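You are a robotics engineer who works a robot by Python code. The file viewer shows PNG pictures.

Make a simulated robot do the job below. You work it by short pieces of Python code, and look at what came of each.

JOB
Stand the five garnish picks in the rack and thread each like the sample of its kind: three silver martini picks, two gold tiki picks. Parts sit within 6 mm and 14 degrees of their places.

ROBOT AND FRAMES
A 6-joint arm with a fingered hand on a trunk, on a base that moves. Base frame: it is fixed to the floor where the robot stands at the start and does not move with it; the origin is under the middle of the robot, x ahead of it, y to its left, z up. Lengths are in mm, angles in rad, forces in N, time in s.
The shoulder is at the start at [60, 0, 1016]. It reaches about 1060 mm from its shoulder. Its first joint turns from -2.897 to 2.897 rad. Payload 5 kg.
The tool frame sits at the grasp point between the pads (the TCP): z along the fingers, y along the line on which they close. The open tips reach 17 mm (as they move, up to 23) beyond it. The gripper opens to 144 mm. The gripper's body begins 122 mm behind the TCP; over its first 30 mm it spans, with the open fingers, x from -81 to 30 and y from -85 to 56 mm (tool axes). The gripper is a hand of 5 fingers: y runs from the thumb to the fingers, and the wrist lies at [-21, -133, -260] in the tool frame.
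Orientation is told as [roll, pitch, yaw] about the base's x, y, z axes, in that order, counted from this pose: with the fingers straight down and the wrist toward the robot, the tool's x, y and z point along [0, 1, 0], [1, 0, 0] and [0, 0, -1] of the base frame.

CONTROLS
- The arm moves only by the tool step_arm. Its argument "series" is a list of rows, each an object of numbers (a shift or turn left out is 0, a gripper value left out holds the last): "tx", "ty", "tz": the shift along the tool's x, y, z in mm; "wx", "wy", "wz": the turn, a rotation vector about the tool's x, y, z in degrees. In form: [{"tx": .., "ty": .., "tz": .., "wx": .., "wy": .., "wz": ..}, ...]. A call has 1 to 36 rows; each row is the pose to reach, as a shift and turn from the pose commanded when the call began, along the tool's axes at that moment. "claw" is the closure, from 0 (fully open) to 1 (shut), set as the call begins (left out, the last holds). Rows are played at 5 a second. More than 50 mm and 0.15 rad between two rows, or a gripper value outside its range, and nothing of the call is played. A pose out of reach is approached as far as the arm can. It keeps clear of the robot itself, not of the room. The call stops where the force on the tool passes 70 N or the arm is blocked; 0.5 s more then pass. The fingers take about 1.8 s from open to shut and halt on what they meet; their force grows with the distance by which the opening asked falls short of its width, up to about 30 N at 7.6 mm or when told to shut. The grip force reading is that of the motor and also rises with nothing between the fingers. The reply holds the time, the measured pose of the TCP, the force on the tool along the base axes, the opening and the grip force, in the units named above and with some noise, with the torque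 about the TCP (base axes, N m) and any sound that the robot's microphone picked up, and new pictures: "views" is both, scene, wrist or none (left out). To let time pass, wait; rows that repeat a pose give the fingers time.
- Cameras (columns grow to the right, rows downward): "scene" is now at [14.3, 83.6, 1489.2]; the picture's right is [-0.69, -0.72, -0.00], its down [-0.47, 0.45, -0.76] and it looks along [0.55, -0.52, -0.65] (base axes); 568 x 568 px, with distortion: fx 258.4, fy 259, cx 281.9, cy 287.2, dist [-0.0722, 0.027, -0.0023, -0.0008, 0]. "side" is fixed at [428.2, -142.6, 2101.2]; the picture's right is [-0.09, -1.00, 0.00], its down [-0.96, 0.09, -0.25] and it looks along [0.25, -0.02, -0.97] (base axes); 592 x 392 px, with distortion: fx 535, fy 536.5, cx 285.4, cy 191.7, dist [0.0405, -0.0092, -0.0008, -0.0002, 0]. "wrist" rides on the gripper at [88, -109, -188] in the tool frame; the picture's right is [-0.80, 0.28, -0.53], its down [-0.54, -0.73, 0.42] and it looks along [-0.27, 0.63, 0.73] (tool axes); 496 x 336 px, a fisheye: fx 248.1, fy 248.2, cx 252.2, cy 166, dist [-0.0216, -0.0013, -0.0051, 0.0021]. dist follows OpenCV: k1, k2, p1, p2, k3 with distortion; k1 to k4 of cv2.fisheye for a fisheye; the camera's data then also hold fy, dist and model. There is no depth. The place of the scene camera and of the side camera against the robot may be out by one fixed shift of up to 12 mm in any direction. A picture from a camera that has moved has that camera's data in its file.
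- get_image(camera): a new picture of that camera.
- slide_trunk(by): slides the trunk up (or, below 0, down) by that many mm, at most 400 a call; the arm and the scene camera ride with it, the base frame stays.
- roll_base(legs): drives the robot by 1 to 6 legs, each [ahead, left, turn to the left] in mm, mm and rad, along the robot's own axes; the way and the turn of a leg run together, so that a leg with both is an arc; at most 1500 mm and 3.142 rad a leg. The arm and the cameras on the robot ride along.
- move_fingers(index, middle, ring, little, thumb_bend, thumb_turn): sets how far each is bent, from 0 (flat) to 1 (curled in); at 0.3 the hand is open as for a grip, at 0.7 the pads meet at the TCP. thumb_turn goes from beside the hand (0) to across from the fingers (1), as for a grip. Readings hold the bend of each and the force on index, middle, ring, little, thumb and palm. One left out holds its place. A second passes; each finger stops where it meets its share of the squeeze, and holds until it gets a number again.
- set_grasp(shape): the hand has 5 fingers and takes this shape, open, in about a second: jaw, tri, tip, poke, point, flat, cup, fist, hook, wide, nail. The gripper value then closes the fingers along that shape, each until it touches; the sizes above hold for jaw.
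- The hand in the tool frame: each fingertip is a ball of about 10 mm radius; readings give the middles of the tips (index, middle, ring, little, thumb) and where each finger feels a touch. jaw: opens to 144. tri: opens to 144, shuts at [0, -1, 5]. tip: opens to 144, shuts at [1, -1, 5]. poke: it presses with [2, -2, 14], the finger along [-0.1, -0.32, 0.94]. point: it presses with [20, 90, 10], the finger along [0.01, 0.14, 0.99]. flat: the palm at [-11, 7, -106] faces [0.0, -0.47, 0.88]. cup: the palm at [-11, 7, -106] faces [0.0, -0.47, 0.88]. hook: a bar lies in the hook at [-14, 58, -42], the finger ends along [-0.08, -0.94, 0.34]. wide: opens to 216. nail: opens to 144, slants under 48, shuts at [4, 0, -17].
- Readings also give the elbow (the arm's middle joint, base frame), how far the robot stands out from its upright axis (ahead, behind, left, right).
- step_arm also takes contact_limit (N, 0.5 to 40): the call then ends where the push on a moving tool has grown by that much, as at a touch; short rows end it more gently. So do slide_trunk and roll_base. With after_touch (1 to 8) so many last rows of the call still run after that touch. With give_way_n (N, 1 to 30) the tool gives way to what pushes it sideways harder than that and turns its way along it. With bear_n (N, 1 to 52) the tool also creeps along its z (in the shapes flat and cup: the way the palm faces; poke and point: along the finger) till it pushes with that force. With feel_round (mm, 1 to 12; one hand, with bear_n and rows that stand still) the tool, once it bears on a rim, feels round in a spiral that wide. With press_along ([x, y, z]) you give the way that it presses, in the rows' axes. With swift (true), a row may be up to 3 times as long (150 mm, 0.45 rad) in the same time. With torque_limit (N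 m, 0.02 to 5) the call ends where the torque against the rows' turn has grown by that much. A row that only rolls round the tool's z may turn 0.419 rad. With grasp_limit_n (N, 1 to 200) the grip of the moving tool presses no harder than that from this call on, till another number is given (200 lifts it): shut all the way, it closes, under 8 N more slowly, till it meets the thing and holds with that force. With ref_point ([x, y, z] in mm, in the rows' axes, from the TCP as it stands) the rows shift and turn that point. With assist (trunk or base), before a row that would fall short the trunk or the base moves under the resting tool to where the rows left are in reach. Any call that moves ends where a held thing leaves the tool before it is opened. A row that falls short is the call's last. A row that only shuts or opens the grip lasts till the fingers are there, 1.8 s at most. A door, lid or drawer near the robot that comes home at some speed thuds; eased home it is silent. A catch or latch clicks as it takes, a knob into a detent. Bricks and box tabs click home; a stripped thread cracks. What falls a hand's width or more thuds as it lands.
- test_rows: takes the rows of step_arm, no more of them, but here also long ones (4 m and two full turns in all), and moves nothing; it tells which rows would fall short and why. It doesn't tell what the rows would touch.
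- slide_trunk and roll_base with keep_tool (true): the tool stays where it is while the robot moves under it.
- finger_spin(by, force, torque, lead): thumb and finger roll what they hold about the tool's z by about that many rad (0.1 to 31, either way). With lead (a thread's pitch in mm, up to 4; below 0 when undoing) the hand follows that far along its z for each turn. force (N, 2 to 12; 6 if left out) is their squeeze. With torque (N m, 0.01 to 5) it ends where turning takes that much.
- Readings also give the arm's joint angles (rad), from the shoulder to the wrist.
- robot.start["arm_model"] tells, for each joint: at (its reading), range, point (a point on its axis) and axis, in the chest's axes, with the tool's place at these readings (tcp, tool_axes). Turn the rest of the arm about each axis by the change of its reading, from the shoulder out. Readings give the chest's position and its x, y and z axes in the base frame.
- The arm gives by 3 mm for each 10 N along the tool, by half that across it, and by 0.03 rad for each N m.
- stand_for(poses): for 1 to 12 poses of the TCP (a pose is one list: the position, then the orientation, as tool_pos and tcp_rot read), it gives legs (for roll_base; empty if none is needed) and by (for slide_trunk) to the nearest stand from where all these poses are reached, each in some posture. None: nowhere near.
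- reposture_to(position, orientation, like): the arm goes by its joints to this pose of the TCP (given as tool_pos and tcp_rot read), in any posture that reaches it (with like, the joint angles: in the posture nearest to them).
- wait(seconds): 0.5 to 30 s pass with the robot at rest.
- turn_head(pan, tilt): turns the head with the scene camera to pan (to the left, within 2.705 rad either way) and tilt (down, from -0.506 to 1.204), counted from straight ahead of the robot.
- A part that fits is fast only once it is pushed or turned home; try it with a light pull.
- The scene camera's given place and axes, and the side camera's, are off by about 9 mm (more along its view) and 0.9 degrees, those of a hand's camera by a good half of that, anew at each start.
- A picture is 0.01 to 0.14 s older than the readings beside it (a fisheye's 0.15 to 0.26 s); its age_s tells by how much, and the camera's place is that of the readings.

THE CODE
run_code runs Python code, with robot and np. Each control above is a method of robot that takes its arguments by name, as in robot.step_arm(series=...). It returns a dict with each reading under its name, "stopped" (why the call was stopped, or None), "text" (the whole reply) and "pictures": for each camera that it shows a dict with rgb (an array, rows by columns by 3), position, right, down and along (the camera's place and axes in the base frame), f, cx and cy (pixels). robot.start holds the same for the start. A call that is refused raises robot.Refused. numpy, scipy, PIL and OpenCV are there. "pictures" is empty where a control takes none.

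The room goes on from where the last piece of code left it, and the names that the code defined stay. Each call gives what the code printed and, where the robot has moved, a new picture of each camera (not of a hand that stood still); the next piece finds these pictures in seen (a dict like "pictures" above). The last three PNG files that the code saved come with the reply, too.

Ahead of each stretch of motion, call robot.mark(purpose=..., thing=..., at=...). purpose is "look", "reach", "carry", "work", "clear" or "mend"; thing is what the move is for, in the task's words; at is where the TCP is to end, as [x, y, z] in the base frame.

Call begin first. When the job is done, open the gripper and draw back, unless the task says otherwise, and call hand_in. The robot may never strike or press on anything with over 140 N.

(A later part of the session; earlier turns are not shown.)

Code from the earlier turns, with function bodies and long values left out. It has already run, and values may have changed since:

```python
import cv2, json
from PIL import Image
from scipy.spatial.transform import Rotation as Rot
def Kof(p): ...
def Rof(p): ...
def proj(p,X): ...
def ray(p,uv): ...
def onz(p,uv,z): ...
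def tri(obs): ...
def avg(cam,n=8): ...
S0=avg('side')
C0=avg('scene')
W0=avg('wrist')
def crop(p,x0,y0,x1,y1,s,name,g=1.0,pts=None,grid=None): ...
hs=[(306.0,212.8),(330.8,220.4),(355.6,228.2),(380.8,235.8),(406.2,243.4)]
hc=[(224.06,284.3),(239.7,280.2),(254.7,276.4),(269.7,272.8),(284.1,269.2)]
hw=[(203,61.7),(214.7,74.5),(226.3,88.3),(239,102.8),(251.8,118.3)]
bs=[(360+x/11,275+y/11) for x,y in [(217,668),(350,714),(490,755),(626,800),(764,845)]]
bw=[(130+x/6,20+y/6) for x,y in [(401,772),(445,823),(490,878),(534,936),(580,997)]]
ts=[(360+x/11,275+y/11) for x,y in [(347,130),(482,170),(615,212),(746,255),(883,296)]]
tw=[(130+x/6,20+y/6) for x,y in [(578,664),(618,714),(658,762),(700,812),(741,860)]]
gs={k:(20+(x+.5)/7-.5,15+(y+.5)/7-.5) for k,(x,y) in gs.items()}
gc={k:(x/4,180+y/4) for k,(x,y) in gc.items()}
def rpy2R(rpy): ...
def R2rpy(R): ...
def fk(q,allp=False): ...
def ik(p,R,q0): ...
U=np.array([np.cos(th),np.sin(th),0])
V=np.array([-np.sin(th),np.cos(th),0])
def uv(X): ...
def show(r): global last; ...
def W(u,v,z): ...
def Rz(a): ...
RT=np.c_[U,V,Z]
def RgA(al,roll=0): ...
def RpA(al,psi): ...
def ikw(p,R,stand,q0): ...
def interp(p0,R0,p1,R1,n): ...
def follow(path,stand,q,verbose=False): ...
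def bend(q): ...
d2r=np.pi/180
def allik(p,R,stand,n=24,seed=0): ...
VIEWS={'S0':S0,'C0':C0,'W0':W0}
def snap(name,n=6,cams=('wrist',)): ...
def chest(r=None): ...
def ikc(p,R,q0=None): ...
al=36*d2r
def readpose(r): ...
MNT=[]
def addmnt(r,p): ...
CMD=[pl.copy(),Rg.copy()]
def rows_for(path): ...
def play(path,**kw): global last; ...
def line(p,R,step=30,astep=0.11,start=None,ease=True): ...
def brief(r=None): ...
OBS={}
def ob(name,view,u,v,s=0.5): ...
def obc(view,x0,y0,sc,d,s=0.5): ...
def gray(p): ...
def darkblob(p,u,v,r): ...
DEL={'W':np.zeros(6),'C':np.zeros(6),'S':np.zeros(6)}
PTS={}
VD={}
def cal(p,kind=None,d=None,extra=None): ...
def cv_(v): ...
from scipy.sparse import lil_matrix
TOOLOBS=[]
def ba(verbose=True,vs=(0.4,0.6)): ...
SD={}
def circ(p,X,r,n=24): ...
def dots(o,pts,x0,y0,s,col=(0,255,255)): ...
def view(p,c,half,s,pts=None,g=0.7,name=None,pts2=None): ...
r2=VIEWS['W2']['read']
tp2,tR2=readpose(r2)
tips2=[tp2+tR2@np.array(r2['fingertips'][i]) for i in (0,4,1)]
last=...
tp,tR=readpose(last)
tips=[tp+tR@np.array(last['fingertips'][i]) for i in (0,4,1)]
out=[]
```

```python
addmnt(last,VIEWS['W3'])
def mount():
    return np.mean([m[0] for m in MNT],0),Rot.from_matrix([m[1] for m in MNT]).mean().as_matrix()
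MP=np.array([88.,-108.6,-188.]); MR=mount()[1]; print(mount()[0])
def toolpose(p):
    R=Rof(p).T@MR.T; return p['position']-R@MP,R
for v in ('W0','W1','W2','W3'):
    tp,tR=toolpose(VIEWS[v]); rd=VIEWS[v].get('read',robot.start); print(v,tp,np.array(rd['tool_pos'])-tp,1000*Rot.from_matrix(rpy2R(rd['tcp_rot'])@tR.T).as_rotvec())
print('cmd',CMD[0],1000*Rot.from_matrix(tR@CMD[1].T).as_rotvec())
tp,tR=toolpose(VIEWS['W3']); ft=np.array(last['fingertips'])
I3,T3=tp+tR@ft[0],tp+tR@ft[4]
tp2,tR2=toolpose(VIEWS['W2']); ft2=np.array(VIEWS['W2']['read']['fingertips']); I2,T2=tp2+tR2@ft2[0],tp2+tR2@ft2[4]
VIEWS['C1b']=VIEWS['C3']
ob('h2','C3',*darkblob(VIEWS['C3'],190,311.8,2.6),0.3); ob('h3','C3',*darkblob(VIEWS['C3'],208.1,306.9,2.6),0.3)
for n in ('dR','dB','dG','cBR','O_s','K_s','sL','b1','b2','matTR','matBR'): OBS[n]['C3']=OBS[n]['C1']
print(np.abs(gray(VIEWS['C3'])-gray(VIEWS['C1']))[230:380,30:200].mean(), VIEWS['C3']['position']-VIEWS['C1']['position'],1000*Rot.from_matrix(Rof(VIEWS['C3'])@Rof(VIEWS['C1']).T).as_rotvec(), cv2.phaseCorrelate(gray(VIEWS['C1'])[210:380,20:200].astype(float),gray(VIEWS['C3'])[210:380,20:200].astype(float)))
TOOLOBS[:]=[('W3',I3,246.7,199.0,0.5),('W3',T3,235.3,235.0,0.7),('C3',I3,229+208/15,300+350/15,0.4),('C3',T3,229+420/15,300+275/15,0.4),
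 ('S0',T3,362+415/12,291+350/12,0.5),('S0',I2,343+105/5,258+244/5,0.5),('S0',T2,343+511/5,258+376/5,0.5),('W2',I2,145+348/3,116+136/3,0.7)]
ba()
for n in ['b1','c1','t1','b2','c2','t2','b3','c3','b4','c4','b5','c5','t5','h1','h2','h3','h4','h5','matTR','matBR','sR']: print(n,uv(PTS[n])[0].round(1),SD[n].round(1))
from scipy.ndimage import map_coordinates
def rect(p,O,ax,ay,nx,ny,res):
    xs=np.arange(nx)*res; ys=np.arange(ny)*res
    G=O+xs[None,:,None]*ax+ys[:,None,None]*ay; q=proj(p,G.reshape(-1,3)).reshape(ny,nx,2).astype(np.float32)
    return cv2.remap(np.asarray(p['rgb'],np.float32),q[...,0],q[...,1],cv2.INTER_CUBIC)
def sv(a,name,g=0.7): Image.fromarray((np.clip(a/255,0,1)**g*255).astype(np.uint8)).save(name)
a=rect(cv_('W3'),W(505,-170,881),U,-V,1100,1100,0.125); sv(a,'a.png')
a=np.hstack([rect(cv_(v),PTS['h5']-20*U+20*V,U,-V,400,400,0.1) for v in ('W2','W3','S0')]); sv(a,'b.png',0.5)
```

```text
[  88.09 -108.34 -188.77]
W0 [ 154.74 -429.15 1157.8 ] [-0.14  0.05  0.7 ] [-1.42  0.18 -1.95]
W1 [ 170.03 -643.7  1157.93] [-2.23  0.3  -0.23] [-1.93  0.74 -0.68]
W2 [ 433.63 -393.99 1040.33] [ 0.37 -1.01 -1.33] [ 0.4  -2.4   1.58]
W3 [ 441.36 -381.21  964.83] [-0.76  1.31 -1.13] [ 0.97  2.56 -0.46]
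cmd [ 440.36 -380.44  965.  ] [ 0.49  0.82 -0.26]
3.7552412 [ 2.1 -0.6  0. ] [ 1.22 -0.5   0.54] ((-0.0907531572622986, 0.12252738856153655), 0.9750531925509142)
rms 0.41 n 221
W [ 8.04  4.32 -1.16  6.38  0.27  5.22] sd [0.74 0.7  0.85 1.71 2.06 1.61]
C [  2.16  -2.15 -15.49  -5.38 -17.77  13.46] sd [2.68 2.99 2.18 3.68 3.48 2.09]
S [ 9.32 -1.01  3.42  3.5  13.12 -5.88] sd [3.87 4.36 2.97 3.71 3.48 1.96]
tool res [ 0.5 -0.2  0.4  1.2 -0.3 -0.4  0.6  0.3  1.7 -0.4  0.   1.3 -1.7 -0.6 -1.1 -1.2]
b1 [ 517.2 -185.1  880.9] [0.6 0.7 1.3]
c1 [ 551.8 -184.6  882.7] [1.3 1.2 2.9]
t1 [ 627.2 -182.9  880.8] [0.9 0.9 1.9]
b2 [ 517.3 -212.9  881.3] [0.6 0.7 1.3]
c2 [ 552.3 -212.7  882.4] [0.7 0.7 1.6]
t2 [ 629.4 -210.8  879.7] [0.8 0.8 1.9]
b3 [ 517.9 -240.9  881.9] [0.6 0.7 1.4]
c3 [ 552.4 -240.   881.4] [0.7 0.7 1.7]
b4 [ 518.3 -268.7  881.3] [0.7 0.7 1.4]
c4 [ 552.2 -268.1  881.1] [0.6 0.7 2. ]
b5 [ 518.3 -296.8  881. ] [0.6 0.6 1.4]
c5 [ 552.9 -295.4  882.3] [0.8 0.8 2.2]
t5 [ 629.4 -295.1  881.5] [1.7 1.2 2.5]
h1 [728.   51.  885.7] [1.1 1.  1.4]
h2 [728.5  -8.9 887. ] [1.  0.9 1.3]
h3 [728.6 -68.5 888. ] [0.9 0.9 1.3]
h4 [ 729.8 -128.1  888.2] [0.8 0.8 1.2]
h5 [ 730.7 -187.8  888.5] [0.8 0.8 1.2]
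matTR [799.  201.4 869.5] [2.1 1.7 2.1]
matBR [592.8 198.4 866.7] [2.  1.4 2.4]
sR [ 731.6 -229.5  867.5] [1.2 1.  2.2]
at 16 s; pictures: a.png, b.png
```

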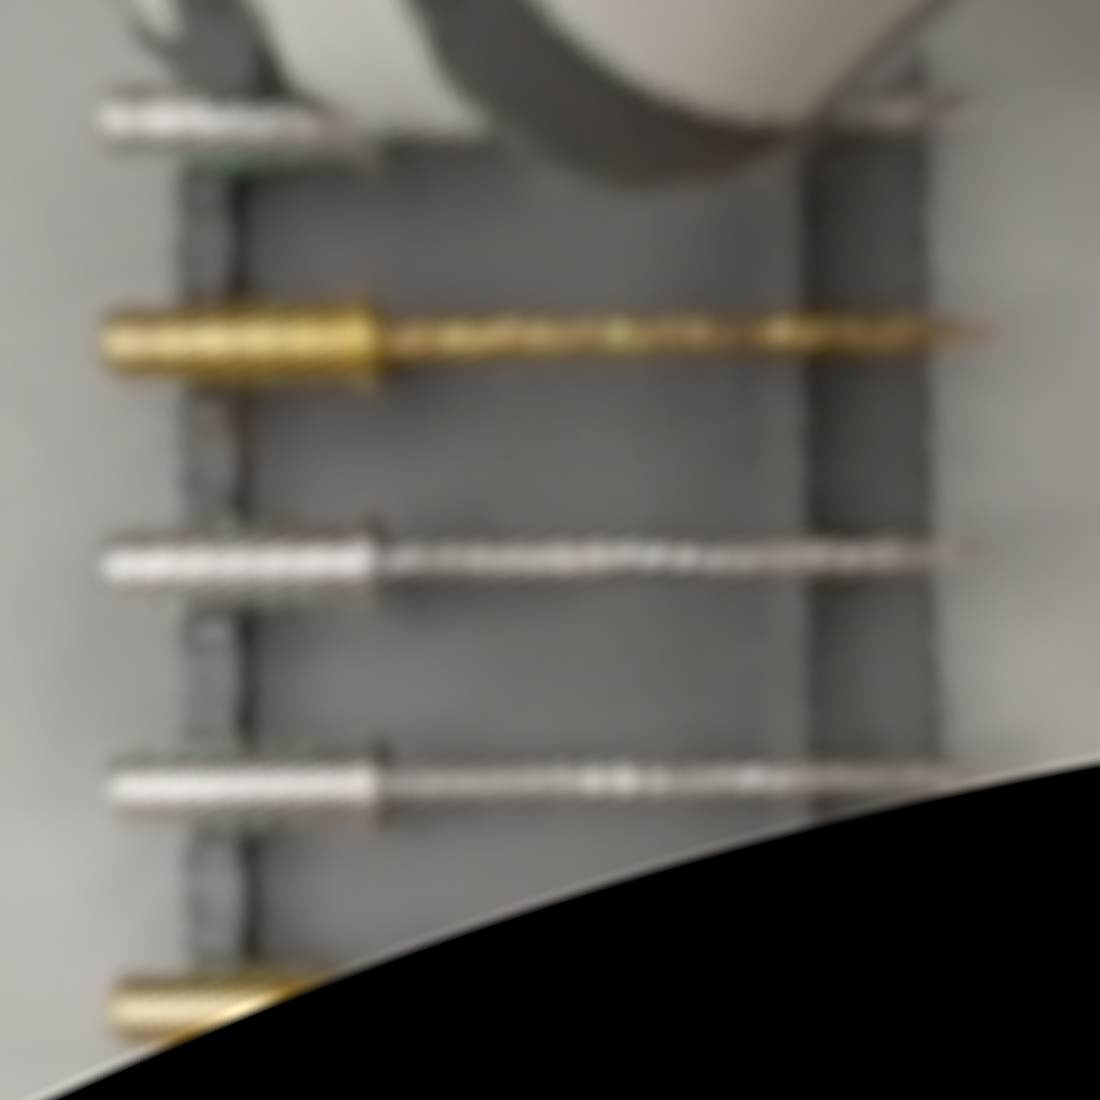

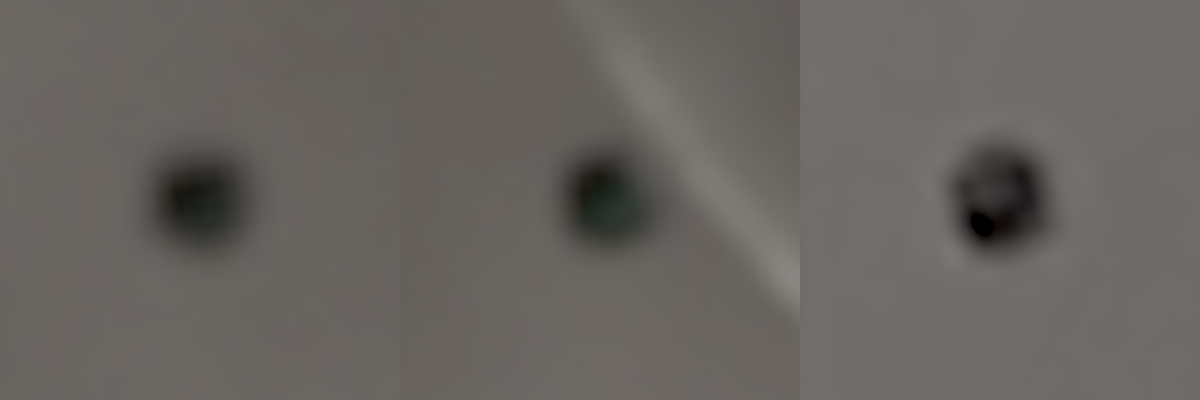

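```python
PIN=np.array([0.5,-0.3,4.5])
Rg=Rz(1.1*d2r)@RgA(al,-4*d2r)
G1=W(565.5,-184.4,881)
def tcp_for(P,R,off=None): return P-R@(PIN if off is None else off)
robot.mark(purpose='reach',thing='first silver martini pick',at=tcp_for(G1,Rg).round(1).tolist())
path=line(tcp_for(G1+[0,0,20],Rg),Rg,step=15)
r=play(path+[path[-1]]*3,claw=1-7.5/144); brief()
snap('4',6,('wrist','scene','side')); addmnt(last,VIEWS['W4'])
def pickline(b,t,n=12): return np.array([b+(t-b)*s for s in np.linspace(0,1,n)])
def overlay(name,pts3=None,fn='a.png',cen=None,hs=(60,22,28)):
    tp,tR=toolpose(VIEWS['W'+name]); ft=np.array(VIEWS['W'+name]['read']['fingertips']); out=[]
    print('true tcp',uv(tp)[0].round(1),'err',uv(tp-CMD[0])[0].round(1),'rot err',(1000*RT.T@Rot.from_matrix(tR@CMD[1].T).as_rotvec()).round(1))
    for k,h in zip('WCS',hs):
        if k+name not in VIEWS: continue
        p=cal(VIEWS[k+name]); c=np.vstack([circ(p,tp+tR@ft[0],9.3),circ(p,tp+tR@ft[4],11)])
        out.append(view(p,proj(p,tp if cen is None else cen)[0],h,600/(2*h),c,pts2=None if pts3 is None else proj(p,pts3))[:599,:599])
    Image.fromarray(np.hstack(out)).save(fn)
PL=np.vstack([pickline(PTS['b%d'%i],PTS['t%d'%i]) for i in range(1,6)])
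overlay('4',PL)
sv(rect(cal(VIEWS['W4']),W(505,-160,881),U,-V,1100,1200,0.125),'b.png')
```

```text
t 17.8 uvz [ 568.3 -182.8  903.6] cmd [ 568.5 -183.8  904.3] F [0.4, -0.3, 0.2] w 8.6 gf 0.0 ff [0.0, 0.0, 0.0, 0.0, 0.0, 0.0] idx [1.8, 13.6, 6.1] thb [0.4, -14.9, 4.6] stop None
true tcp [ 567.9 -183.2  904.1] err [-0.7  0.6 -0.3] rot err [ 3.1 -0.6 -3.3]
at 18 s; pictures: scene, wrist, side, a.png, b.png
```

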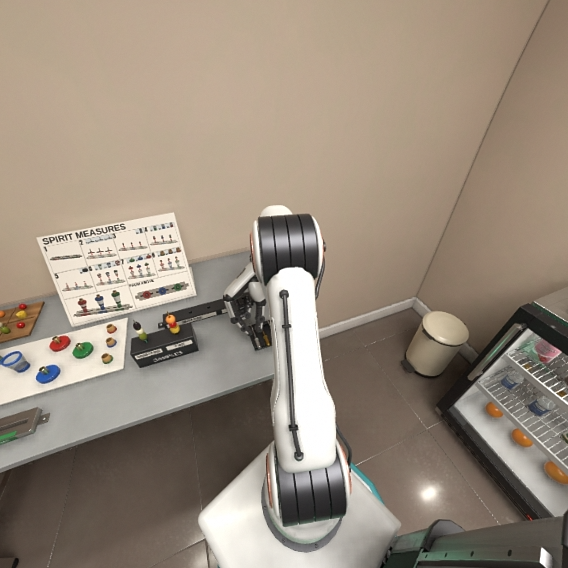

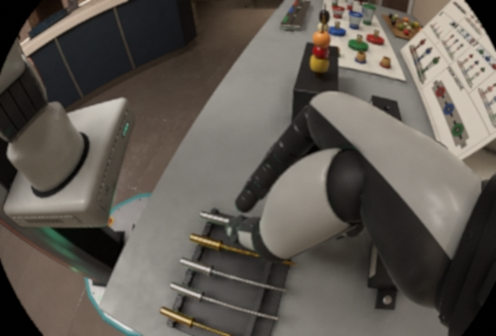

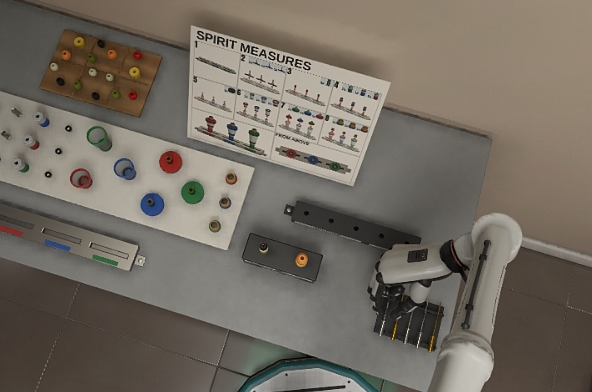

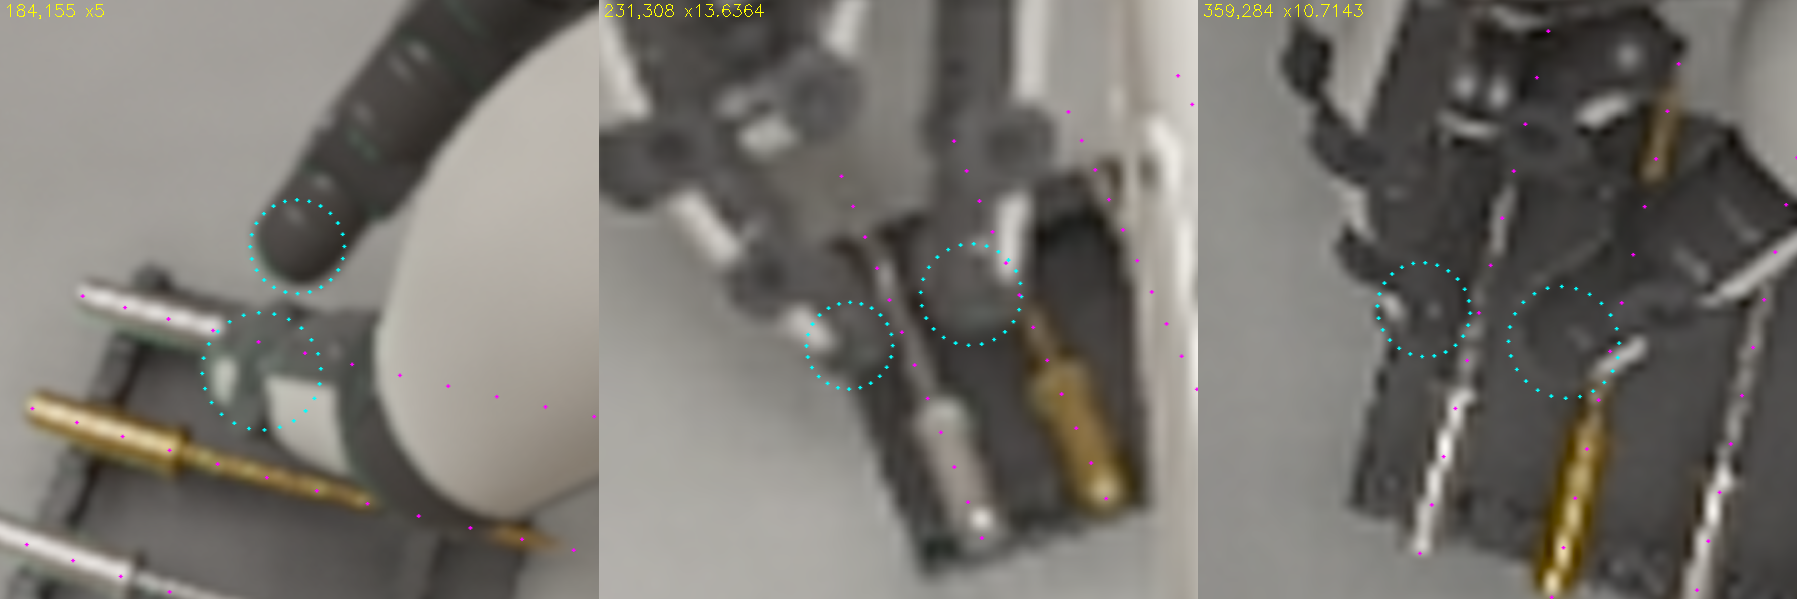

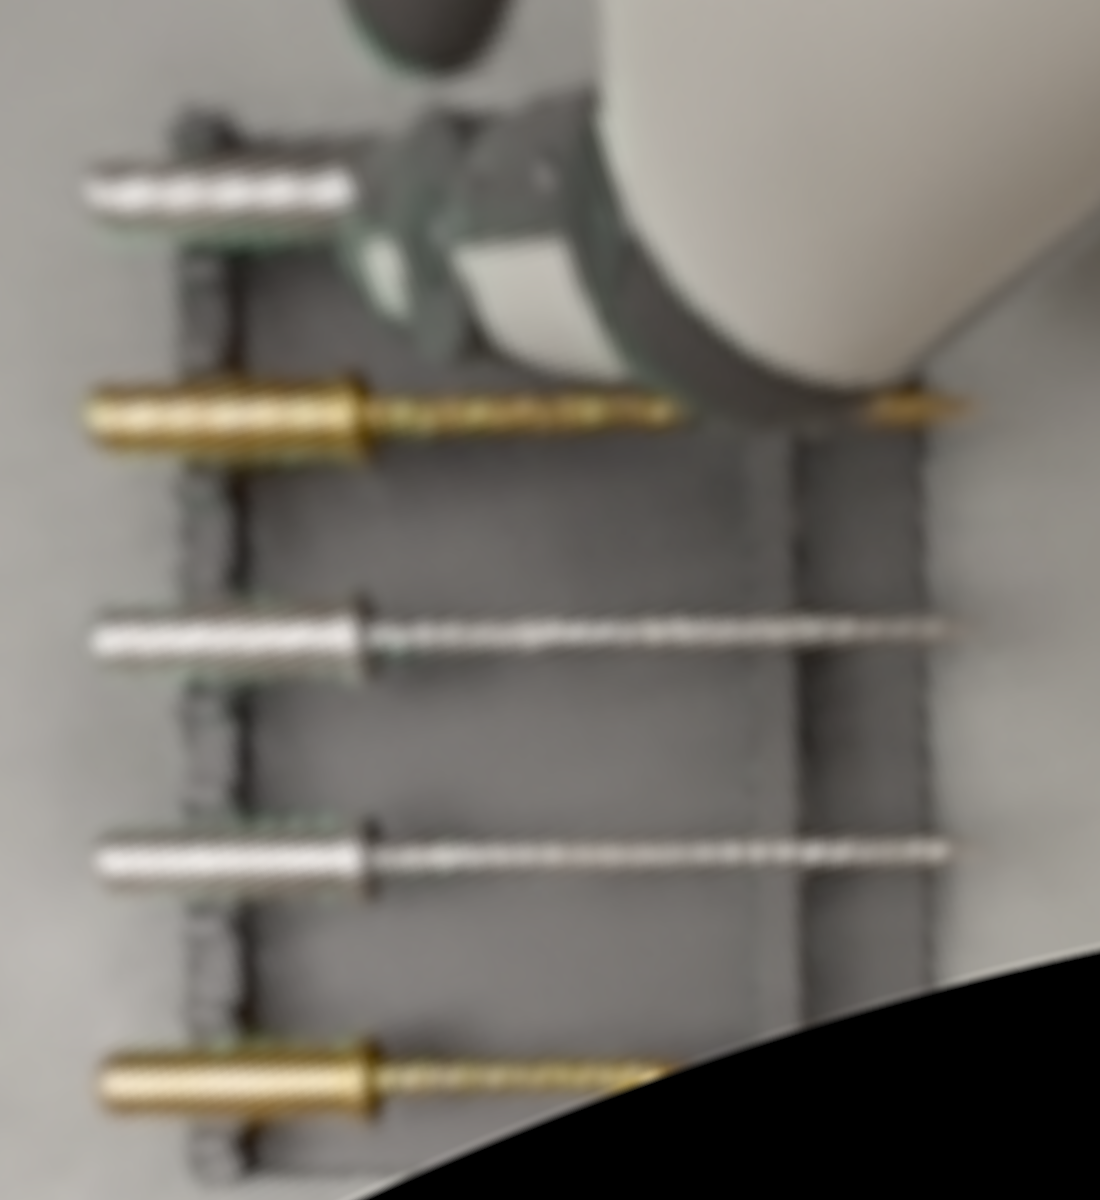

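```python
def obrect(view,p,O,res,d,s):
    for k,(x,y) in d.items(): ob(k,view,*proj(p,O+x*res*U-y*res*V)[0],s)
obrect('W4',cal(VIEWS['W4']),W(505,-160,881),0.125,{'b1':(80,194),'b2':(84,418),'b3':(90,641),'b4':(94,863),'b5':(99,1085),'c2':(364,416),'c3':(366,637),'c4':(370,859),'c5':(373,1081),'t2':(988,405)},0.4)
obrect('W3',cv_('W3'),W(505,-170,881),0.125,{'b1':(95,121),'b2':(100,343),'b3':(103,566),'b4':(107,789),'b5':(108,1010),'c2':(374,339),'c3':(378,562),'c4':(381,783),'t2':(1000,331)},0.4)
crop(VIEWS['W4'],270,0,496,170,5,'a.png',0.8,pts=proj(cal(VIEWS['W4']),[PTS[n] for n in ('O_s','K_s','dR','dB','dG','capG','capR','capB','cBR','cBL','h1','h2','matTR','sL','R2')]))
crop(VIEWS['W4'],340,230,430,330,8,'b.png',0.8,pts=proj(cal(VIEWS['W4']),[PTS[n] for n in ('sR',)]))
```

```text
at 18 s; pictures: a.png, b.png
```

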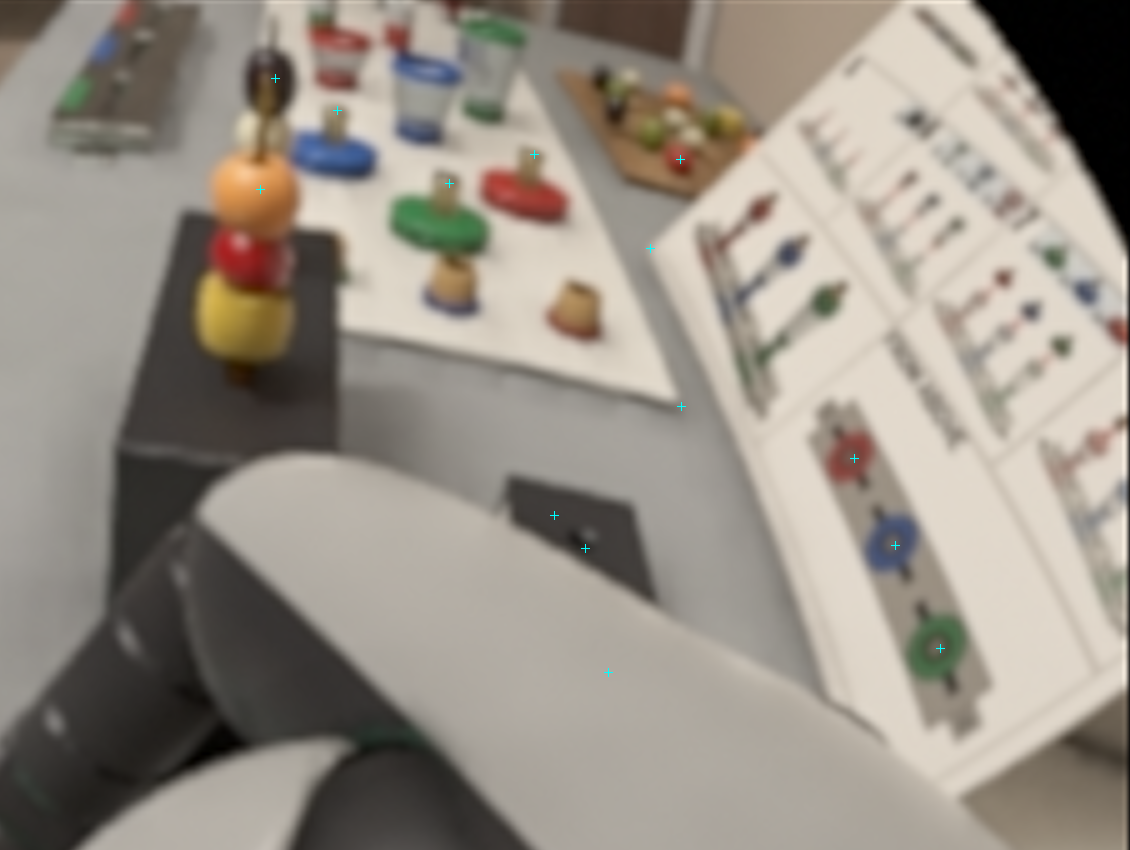

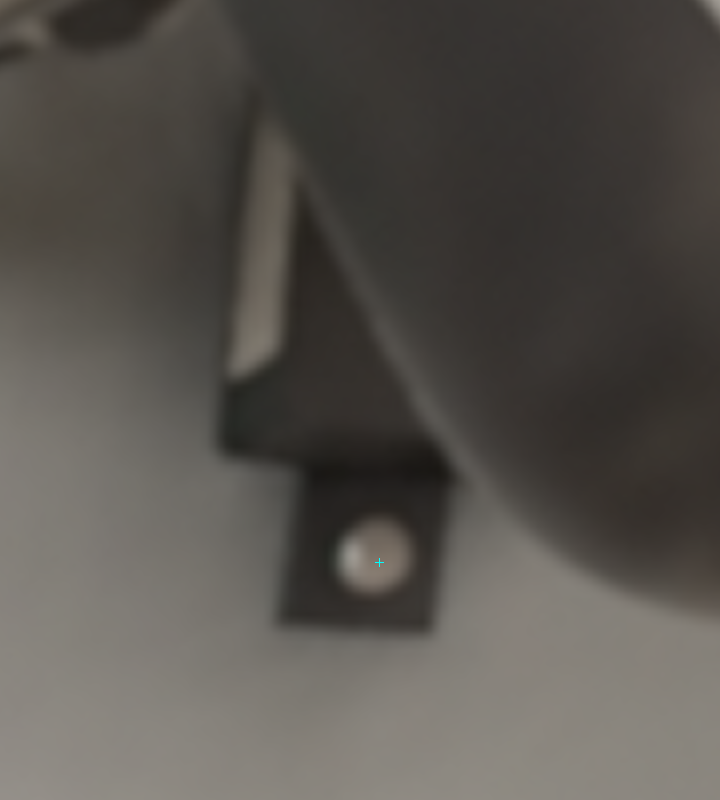

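```python
obc('W4',270,0,5,{'O_s':(256,194),'K_s':(269,80),'dR':(850,456),'dB':(892,544),'dG':(937,648),'cBL':(648,250),'matTR':(681,404),'h1':(583,542),'R2':(679,160),'capR':(531,153),'capG':(447,179),'capB':(335,110),'brdBL':(556,70)},0.45)
obc('W4',340,230,8,{'sR':(374,556)},0.4)
ba(vs=(0.7,1.5))
for v in VD: print(v,VD[v].round(1))
for n in ['b1','c1','t1','b2','c2','t2','b3','c3','b4','c4','b5','c5','t5','h1','h2','h3','h4','h5','matTR','matBR','sR']: print(n,uv(PTS[n])[0].round(1),SD[n].round(1))
```

```text
rms 0.4 n 245
W [ 8.68  4.62 -1.07  7.14 -0.98  4.24] sd [0.83 0.76 0.95 1.97 2.33 2.11]
C [  3.3   -0.87 -14.13  -3.8  -19.5   12.55] sd [2.83 3.04 2.58 3.86 3.78 2.43]
S [ 8.96  0.13  4.71  3.93 13.3  -7.37] sd [3.95 4.37 3.29 3.67 3.55 2.37]
tool res [ 0.8 -0.1  0.4  1.3 -0.4 -0.5  0.6  0.3  1.8 -0.4  0.1  1.1 -1.5 -0.5 -1.2 -1.3]
C0 [ 0.1 -0.1  0.   0.   0.4  0.3]
C1 [-0.   0.   0.   0.  -0.3 -0.1]
W0 [ 0.1 -0.4  0.5 -0.1  0.8  0.4]
W1 [ 0.1  0.2 -0.4  0.9 -0.   0.2]
W2 [ 0.3 -0.1 -0.1 -0.9  0.4 -0.6]
W3 [-0.7  0.   0.5  0.3 -1.5  0.5]
C3 [-0.   0.1 -0.1 -0.1 -0.3 -0.1]
W4 [ 0.5  0.4 -0.5 -0.   0.3 -0.4]
b1 [ 516.8 -185.2  882. ] [0.5 0.6 1.1]
c1 [ 551.8 -184.5  883. ] [1.3 1.2 2.9]
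t1 [ 627.  -182.8  881.3] [0.9 0.9 1.9]
b2 [ 517.3 -212.9  881.8] [0.5 0.6 1.1]
c2 [ 552.1 -212.8  882.7] [0.5 0.7 1.4]
t2 [ 629.6 -210.6  879.7] [0.6 0.7 1.9]
b3 [ 518.  -240.7  882.1] [0.6 0.6 1.2]
c3 [ 552.3 -240.1  881.8] [0.5 0.6 1.5]
b4 [ 518.4 -268.4  881.7] [0.6 0.6 1.2]
c4 [ 552.5 -267.8  880.9] [0.6 0.6 1.8]
b5 [ 518.6 -296.2  880.9] [0.6 0.6 1.3]
c5 [ 553.2 -295.4  882.1] [0.7 0.6 1.8]
t5 [ 629.5 -294.8  881.6] [1.7 1.2 2.6]
h1 [727.2  51.  887.1] [1.1 1.1 1.3]
h2 [727.9  -8.8 887.6] [1.  1.  1.4]
h3 [728.1 -68.3 888.5] [0.9 0.9 1.3]
h4 [ 729.5 -127.9  888.6] [0.8 0.8 1.3]
h5 [ 730.5 -187.5  888.8] [0.8 0.8 1.3]
matTR [798.5 201.3 870.1] [1.9 1.7 1.8]
matBR [592.1 197.9 867. ] [2.  1.5 2.4]
sR [ 731.5 -229.   868.1] [1.2 0.9 2.2]
at 18 s; pictures: none, as the robot has not moved
```

```python
PIN=np.array([1.0,-0.3,5.2])
G1=W(565.8,-184.5,881.8)
path=line(tcp_for(G1,Rg),Rg,step=6)
r=play(path,contact_limit=4); brief()
snap('5',5,('wrist','scene','side')); addmnt(last,VIEWS['W5'])
overlay('5',PL)
```

```text
t 19.2 uvz [ 568.4 -185.1  885.7] cmd [ 569.7 -183.9  885.4] F [0.0, 0.2, 1.3] w 8.6 gf 0.1 ff [0.1, 0.0, 0.1, 0.0, 0.0, 0.0] idx [1.8, 13.6, 6.1] thb [0.4, -14.9, 4.6] stop None
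true tcp [ 569.2 -184.9  885.2] err [-0.4 -1.1 -0.2] rot err [-3.9  4.3 -4.1]
at 19 s; pictures: scene, wrist, side, a.png
```

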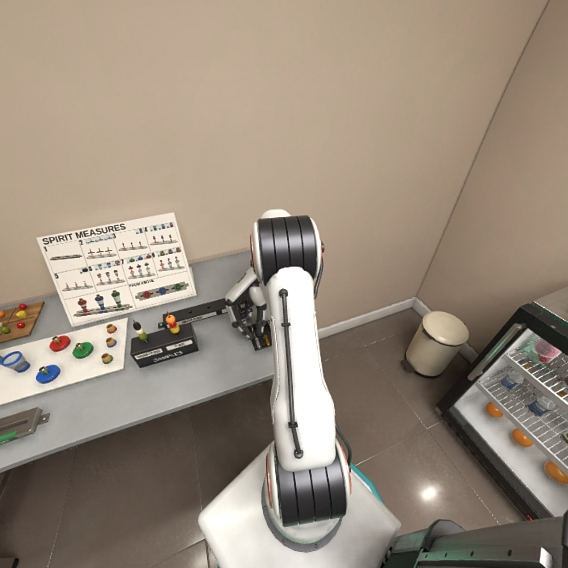

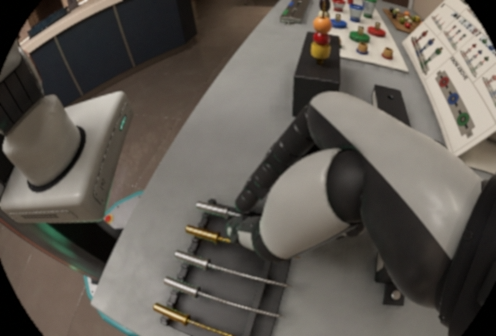

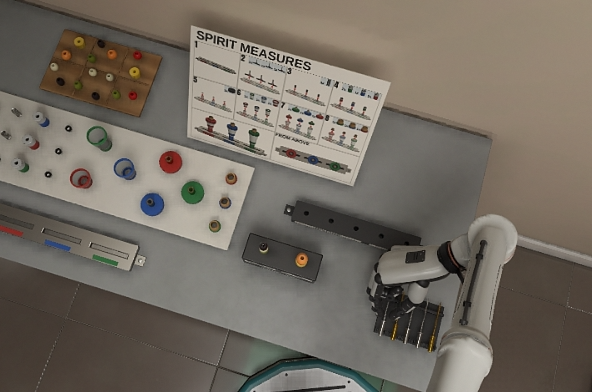

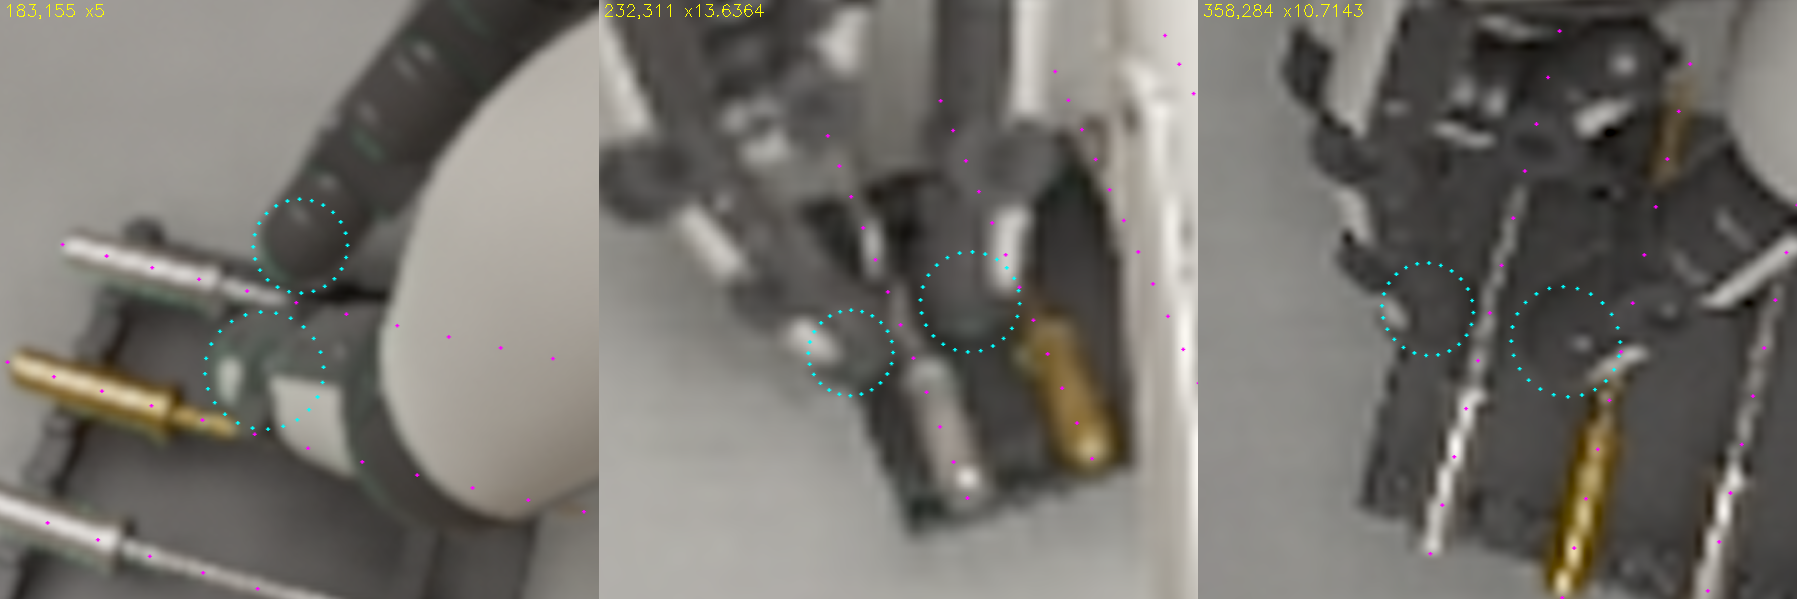

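```python
r=play([tuple(CMD)]*3,claw=1.0,grasp_limit_n=12); print(r['text'])
snap('6',5,('wrist','scene','side')); addmnt(last,VIEWS['W6'])
overlay('6',PL)
```

```text
t: 20.5
tool_pos: [450.0, -395.4, 886.1]
tcp_rot: [0.631, 0.073, 1.179]
wrist_force: [-0.2, 0.7, 3.7]
mean force: [-0.04, -0.04, 1.62]
ft_torque: [-0.01, 0.01, 0.0]
grip_width: 0.0
grip_force: 5.1
shape: tip
bend: [0.71, 0.97, 0.98, 1.0, 0.7, 1.0]
finger forces: [3.2, 0.1, 0.0, 0.1, 2.8, 0.0]
fingertips: [[2.5, 6.8, 4.2], [-13.2, -5.9, -75.0], [-35.1, -10.4, -84.7], [-52.5, -10.8, -94.4], [1.2, -7.2, 2.9]]
touch: [[-0.9, 0.9, 9.6], -, -, -, [-2.7, 0.2, 9.1]]
joint angles: [0.628, 0.611, 0.0, 1.532, -1.984, -2.089, 2.175]
elbow: [260.3, -355.3, 1284.7]
joints allow a turn about the tool's z of: [1.222, -0.698]
trunk travel left (down, up): [-425.0, 165.0]
robot x, y, heading: [15.3, -217.2, 0.002]
stands out: [606.0, 319.0, 319.0, 407.0]
chest position: [16.2, -216.4, 1016.4]
chest axes: [[1.0, 0.0, -0.0009], [0.0, 1.0, 0.0004], [0.0009, -0.0004, 1.0]]
head pan, tilt: [-0.761, 0.712]
true tcp [ 569.2 -185.1  885.2] err [-0.4 -1.2 -0.2] rot err [-5.   4.5 -5. ]
at 20 s; pictures: scene, wrist, side, a.png
```

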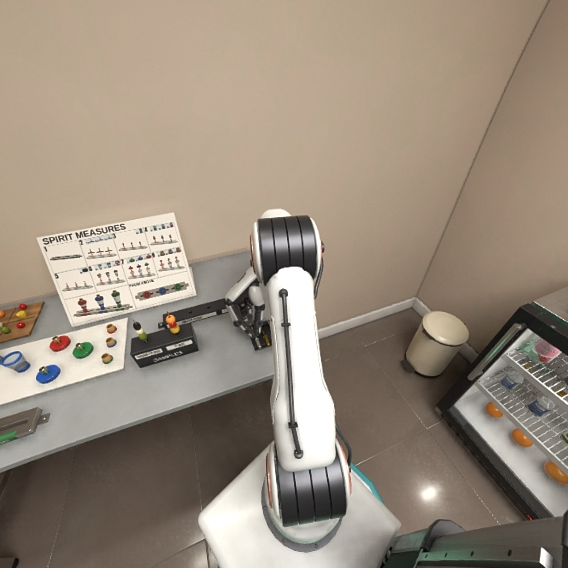

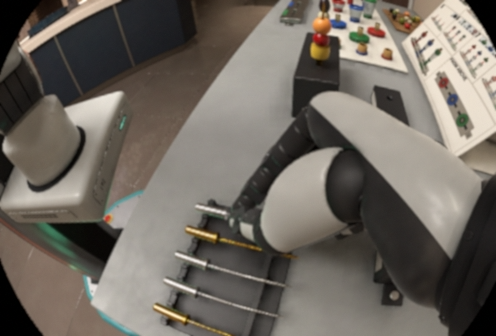

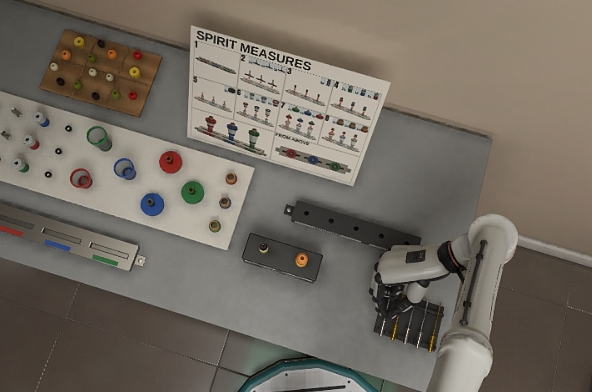

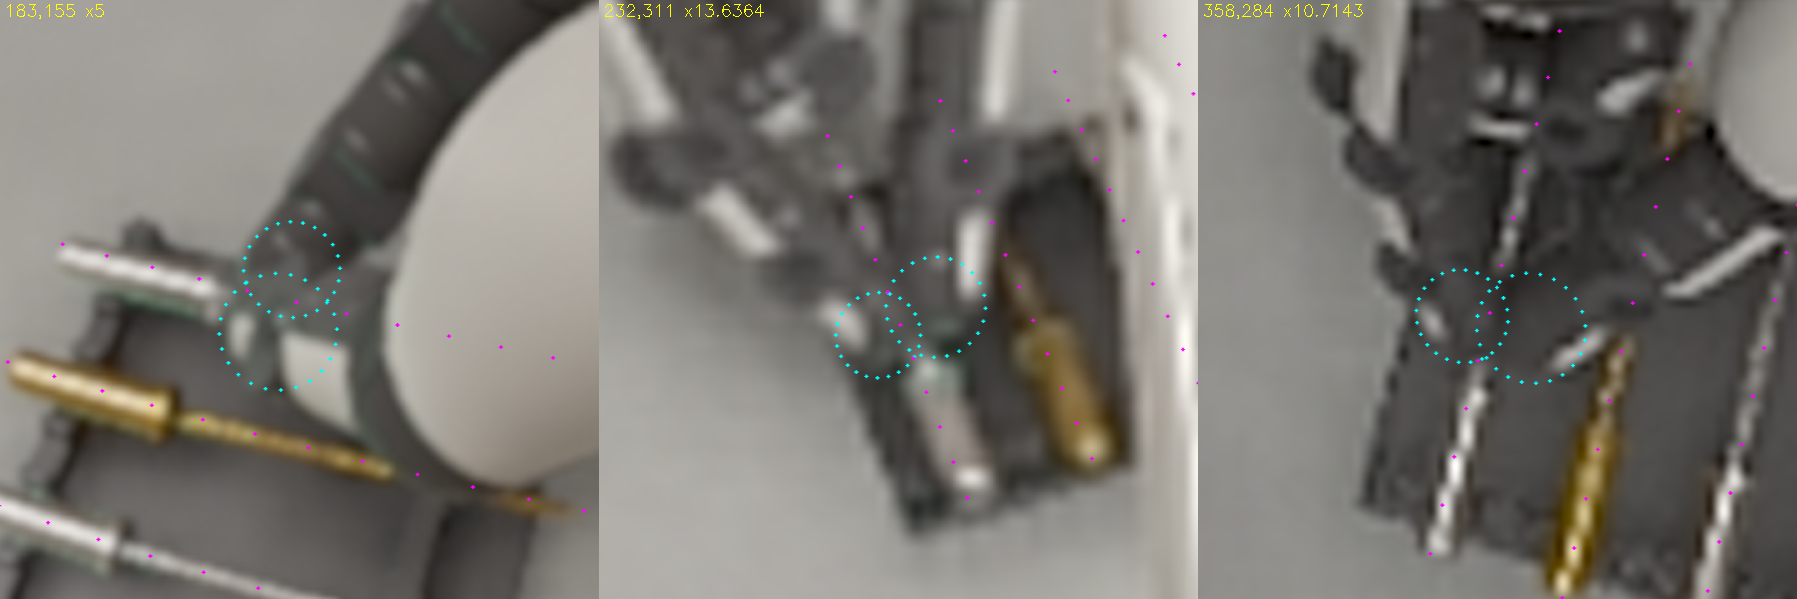

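```python
robot.mark(purpose='mend',thing='first silver martini pick',at=(CMD[0]+[0,0,-6]).round(1).tolist())
p0=CMD[0].copy()
r=play([tuple(CMD)]*2,claw=1-7.5/144); brief()
r=play(line(p0+W(0,1.0,-6.5),Rg,step=2),contact_limit=2.5); print(r['text'])
snap('7',5,('wrist','scene','side')); addmnt(last,VIEWS['W7'])
overlay('7',PL)
```

```text
t 22.2 uvz [ 569.9 -184.7  886.3] cmd [ 569.7 -183.9  885.4] F [0.1, 0.4, -0.4] w 6.3 gf 0.1 ff [0.0, 0.0, 0.0, 0.1, 0.0, 0.0] idx [2.4, 13.3, 6.8] thb [-0.1, -14.7, 4.3] stop None
STOPPED: stopped in row 5: the force on the tool changed by as much as was asked; the commanded pose now lies on the row's line, as far along as the tool got
t: 23.8
tool_pos: [451.8, -392.3, 881.0]
tcp_rot: [0.63, 0.072, 1.179]
wrist_force: [-0.4, 0.1, 0.6]
ft_torque: [0.01, -0.02, 0.01]
grip_width: 6.5
grip_force: 0.1
shape: tip
bend: [0.66, 0.93, 0.95, 0.96, 0.68, 1.0]
finger forces: [0.0, 0.0, 0.1, 0.1, 0.4, 0.0]
fingertips: [[2.4, 13.3, 6.8], [-11.9, -5.0, -66.6], [-34.9, -10.4, -79.3], [-50.8, -12.1, -88.4], [-0.1, -14.7, 4.3]]
touch: [-, -, -, -, [-8.0, -16.8, 17.3]]
joint angles: [0.625, 0.62, 0.0, 1.532, -1.991, -2.075, 2.166]
elbow: [265.5, -354.1, 1280.5]
joints allow a turn about the tool's z of: [1.222, -0.698]
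trunk travel left (down, up): [-425.0, 165.0]
robot x, y, heading: [15.3, -217.2, 0.002]
stands out: [608.0, 319.0, 319.0, 406.0]
chest position: [16.4, -216.5, 1016.3]
chest axes: [[1.0, 0.0, -0.001], [0.0, 1.0, 0.0005], [0.001, -0.0005, 1.0]]
head pan, tilt: [-0.761, 0.712]
stopped in row 5: the force on the tool changed by as much as was asked; the commanded pose now lies on the row's line, as far along as the tool got
true tcp [ 571.  -182.2  880.5] err [ 1.4  1.7 -4.9] rot err [-3.6  4.1 -4.1]
at 24 s; pictures: scene, wrist, side, a.png
```

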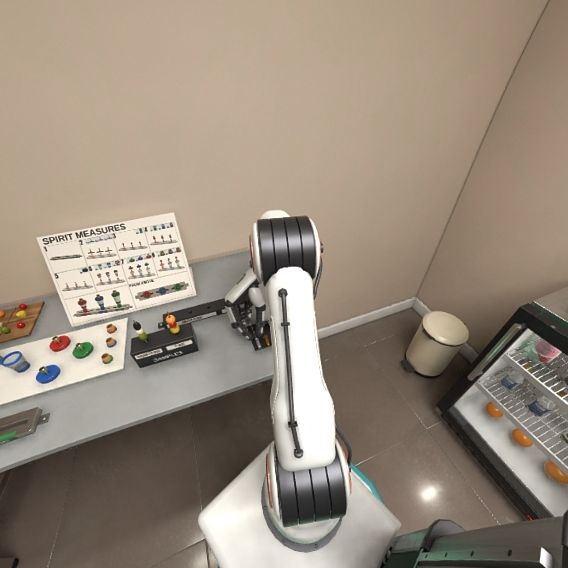

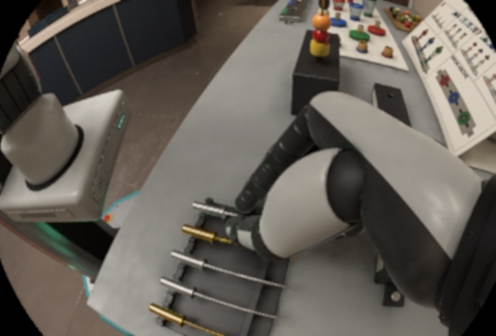

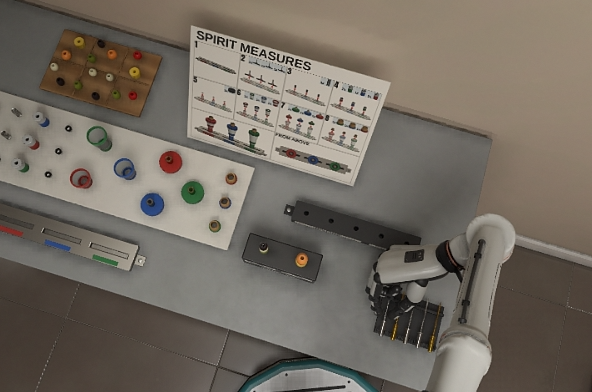

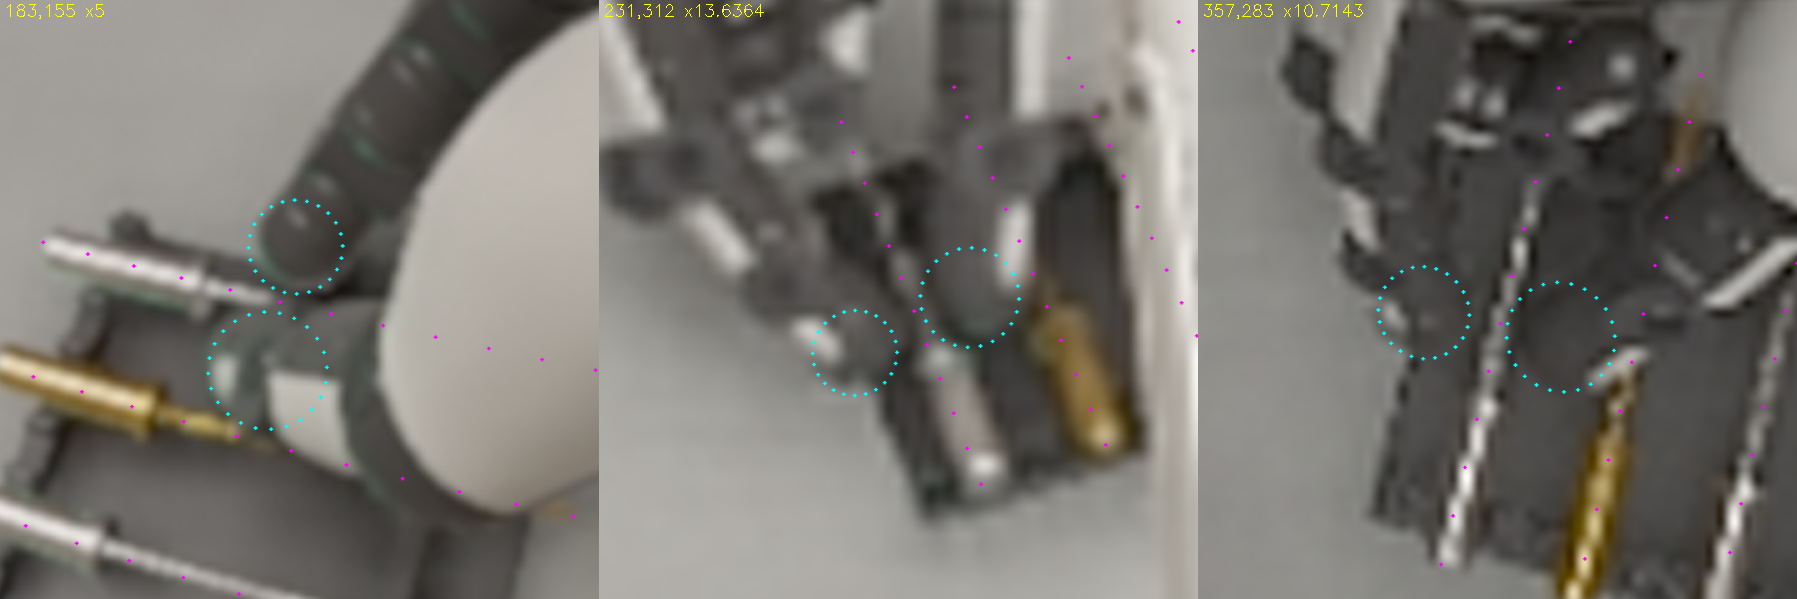

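```python
CMD[0]=p0+W(0,1.0,-6.5)*(4.9/6.5)
robot.mark(purpose='reach',thing='first silver martini pick',at=CMD[0].round(1).tolist())
pp=(CMD[0]+W(0,-1.0,0.4),Rg)
r=play([pp]*5,claw=1.0,grasp_limit_n=12); print(r['text'])
snap('8',5,('wrist','scene','side')); addmnt(last,VIEWS['W8'])
overlay('8',PL)
```

```text
t: 25.2
tool_pos: [451.4, -391.8, 881.1]
tcp_rot: [0.631, 0.069, 1.178]
wrist_force: [1.9, 4.9, 0.6]
mean force: [1.41, 3.95, 0.22]
ft_torque: [0.11, -0.03, 0.0]
grip_width: 0.0
grip_force: 12.1
shape: tip
bend: [0.67, 0.98, 1.0, 1.0, 0.71, 1.0]
finger forces: [13.0, 0.1, 0.0, 0.0, 7.6, 0.0]
fingertips: [[1.7, 11.9, 7.1], [-11.7, -4.1, -78.5], [-34.4, -10.0, -89.3], [-51.6, -9.4, -97.3], [0.8, -7.2, 2.2]]
touch: [[-1.3, 8.4, 9.7], -, -, -, [1.1, 1.5, 5.0]]
joint angles: [0.627, 0.62, 0.0, 1.536, -1.988, -2.075, 2.162]
elbow: [265.5, -354.1, 1280.5]
joints allow a turn about the tool's z of: [1.222, -0.698]
trunk travel left (down, up): [-425.0, 165.0]
robot x, y, heading: [15.3, -217.1, 0.002]
stands out: [607.0, 319.0, 319.0, 406.0]
chest position: [16.5, -216.1, 1016.4]
chest axes: [[1.0, 0.0001, -0.0012], [-0.0001, 1.0, 0.0002], [0.0012, -0.0002, 1.0]]
head pan, tilt: [-0.761, 0.712]
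true tcp [ 569.6 -183.9  880.8] err [-0.   0.2 -0.1] rot err [-0.2  4.7 -2.8]
at 25 s; pictures: scene, wrist, side, a.png
```

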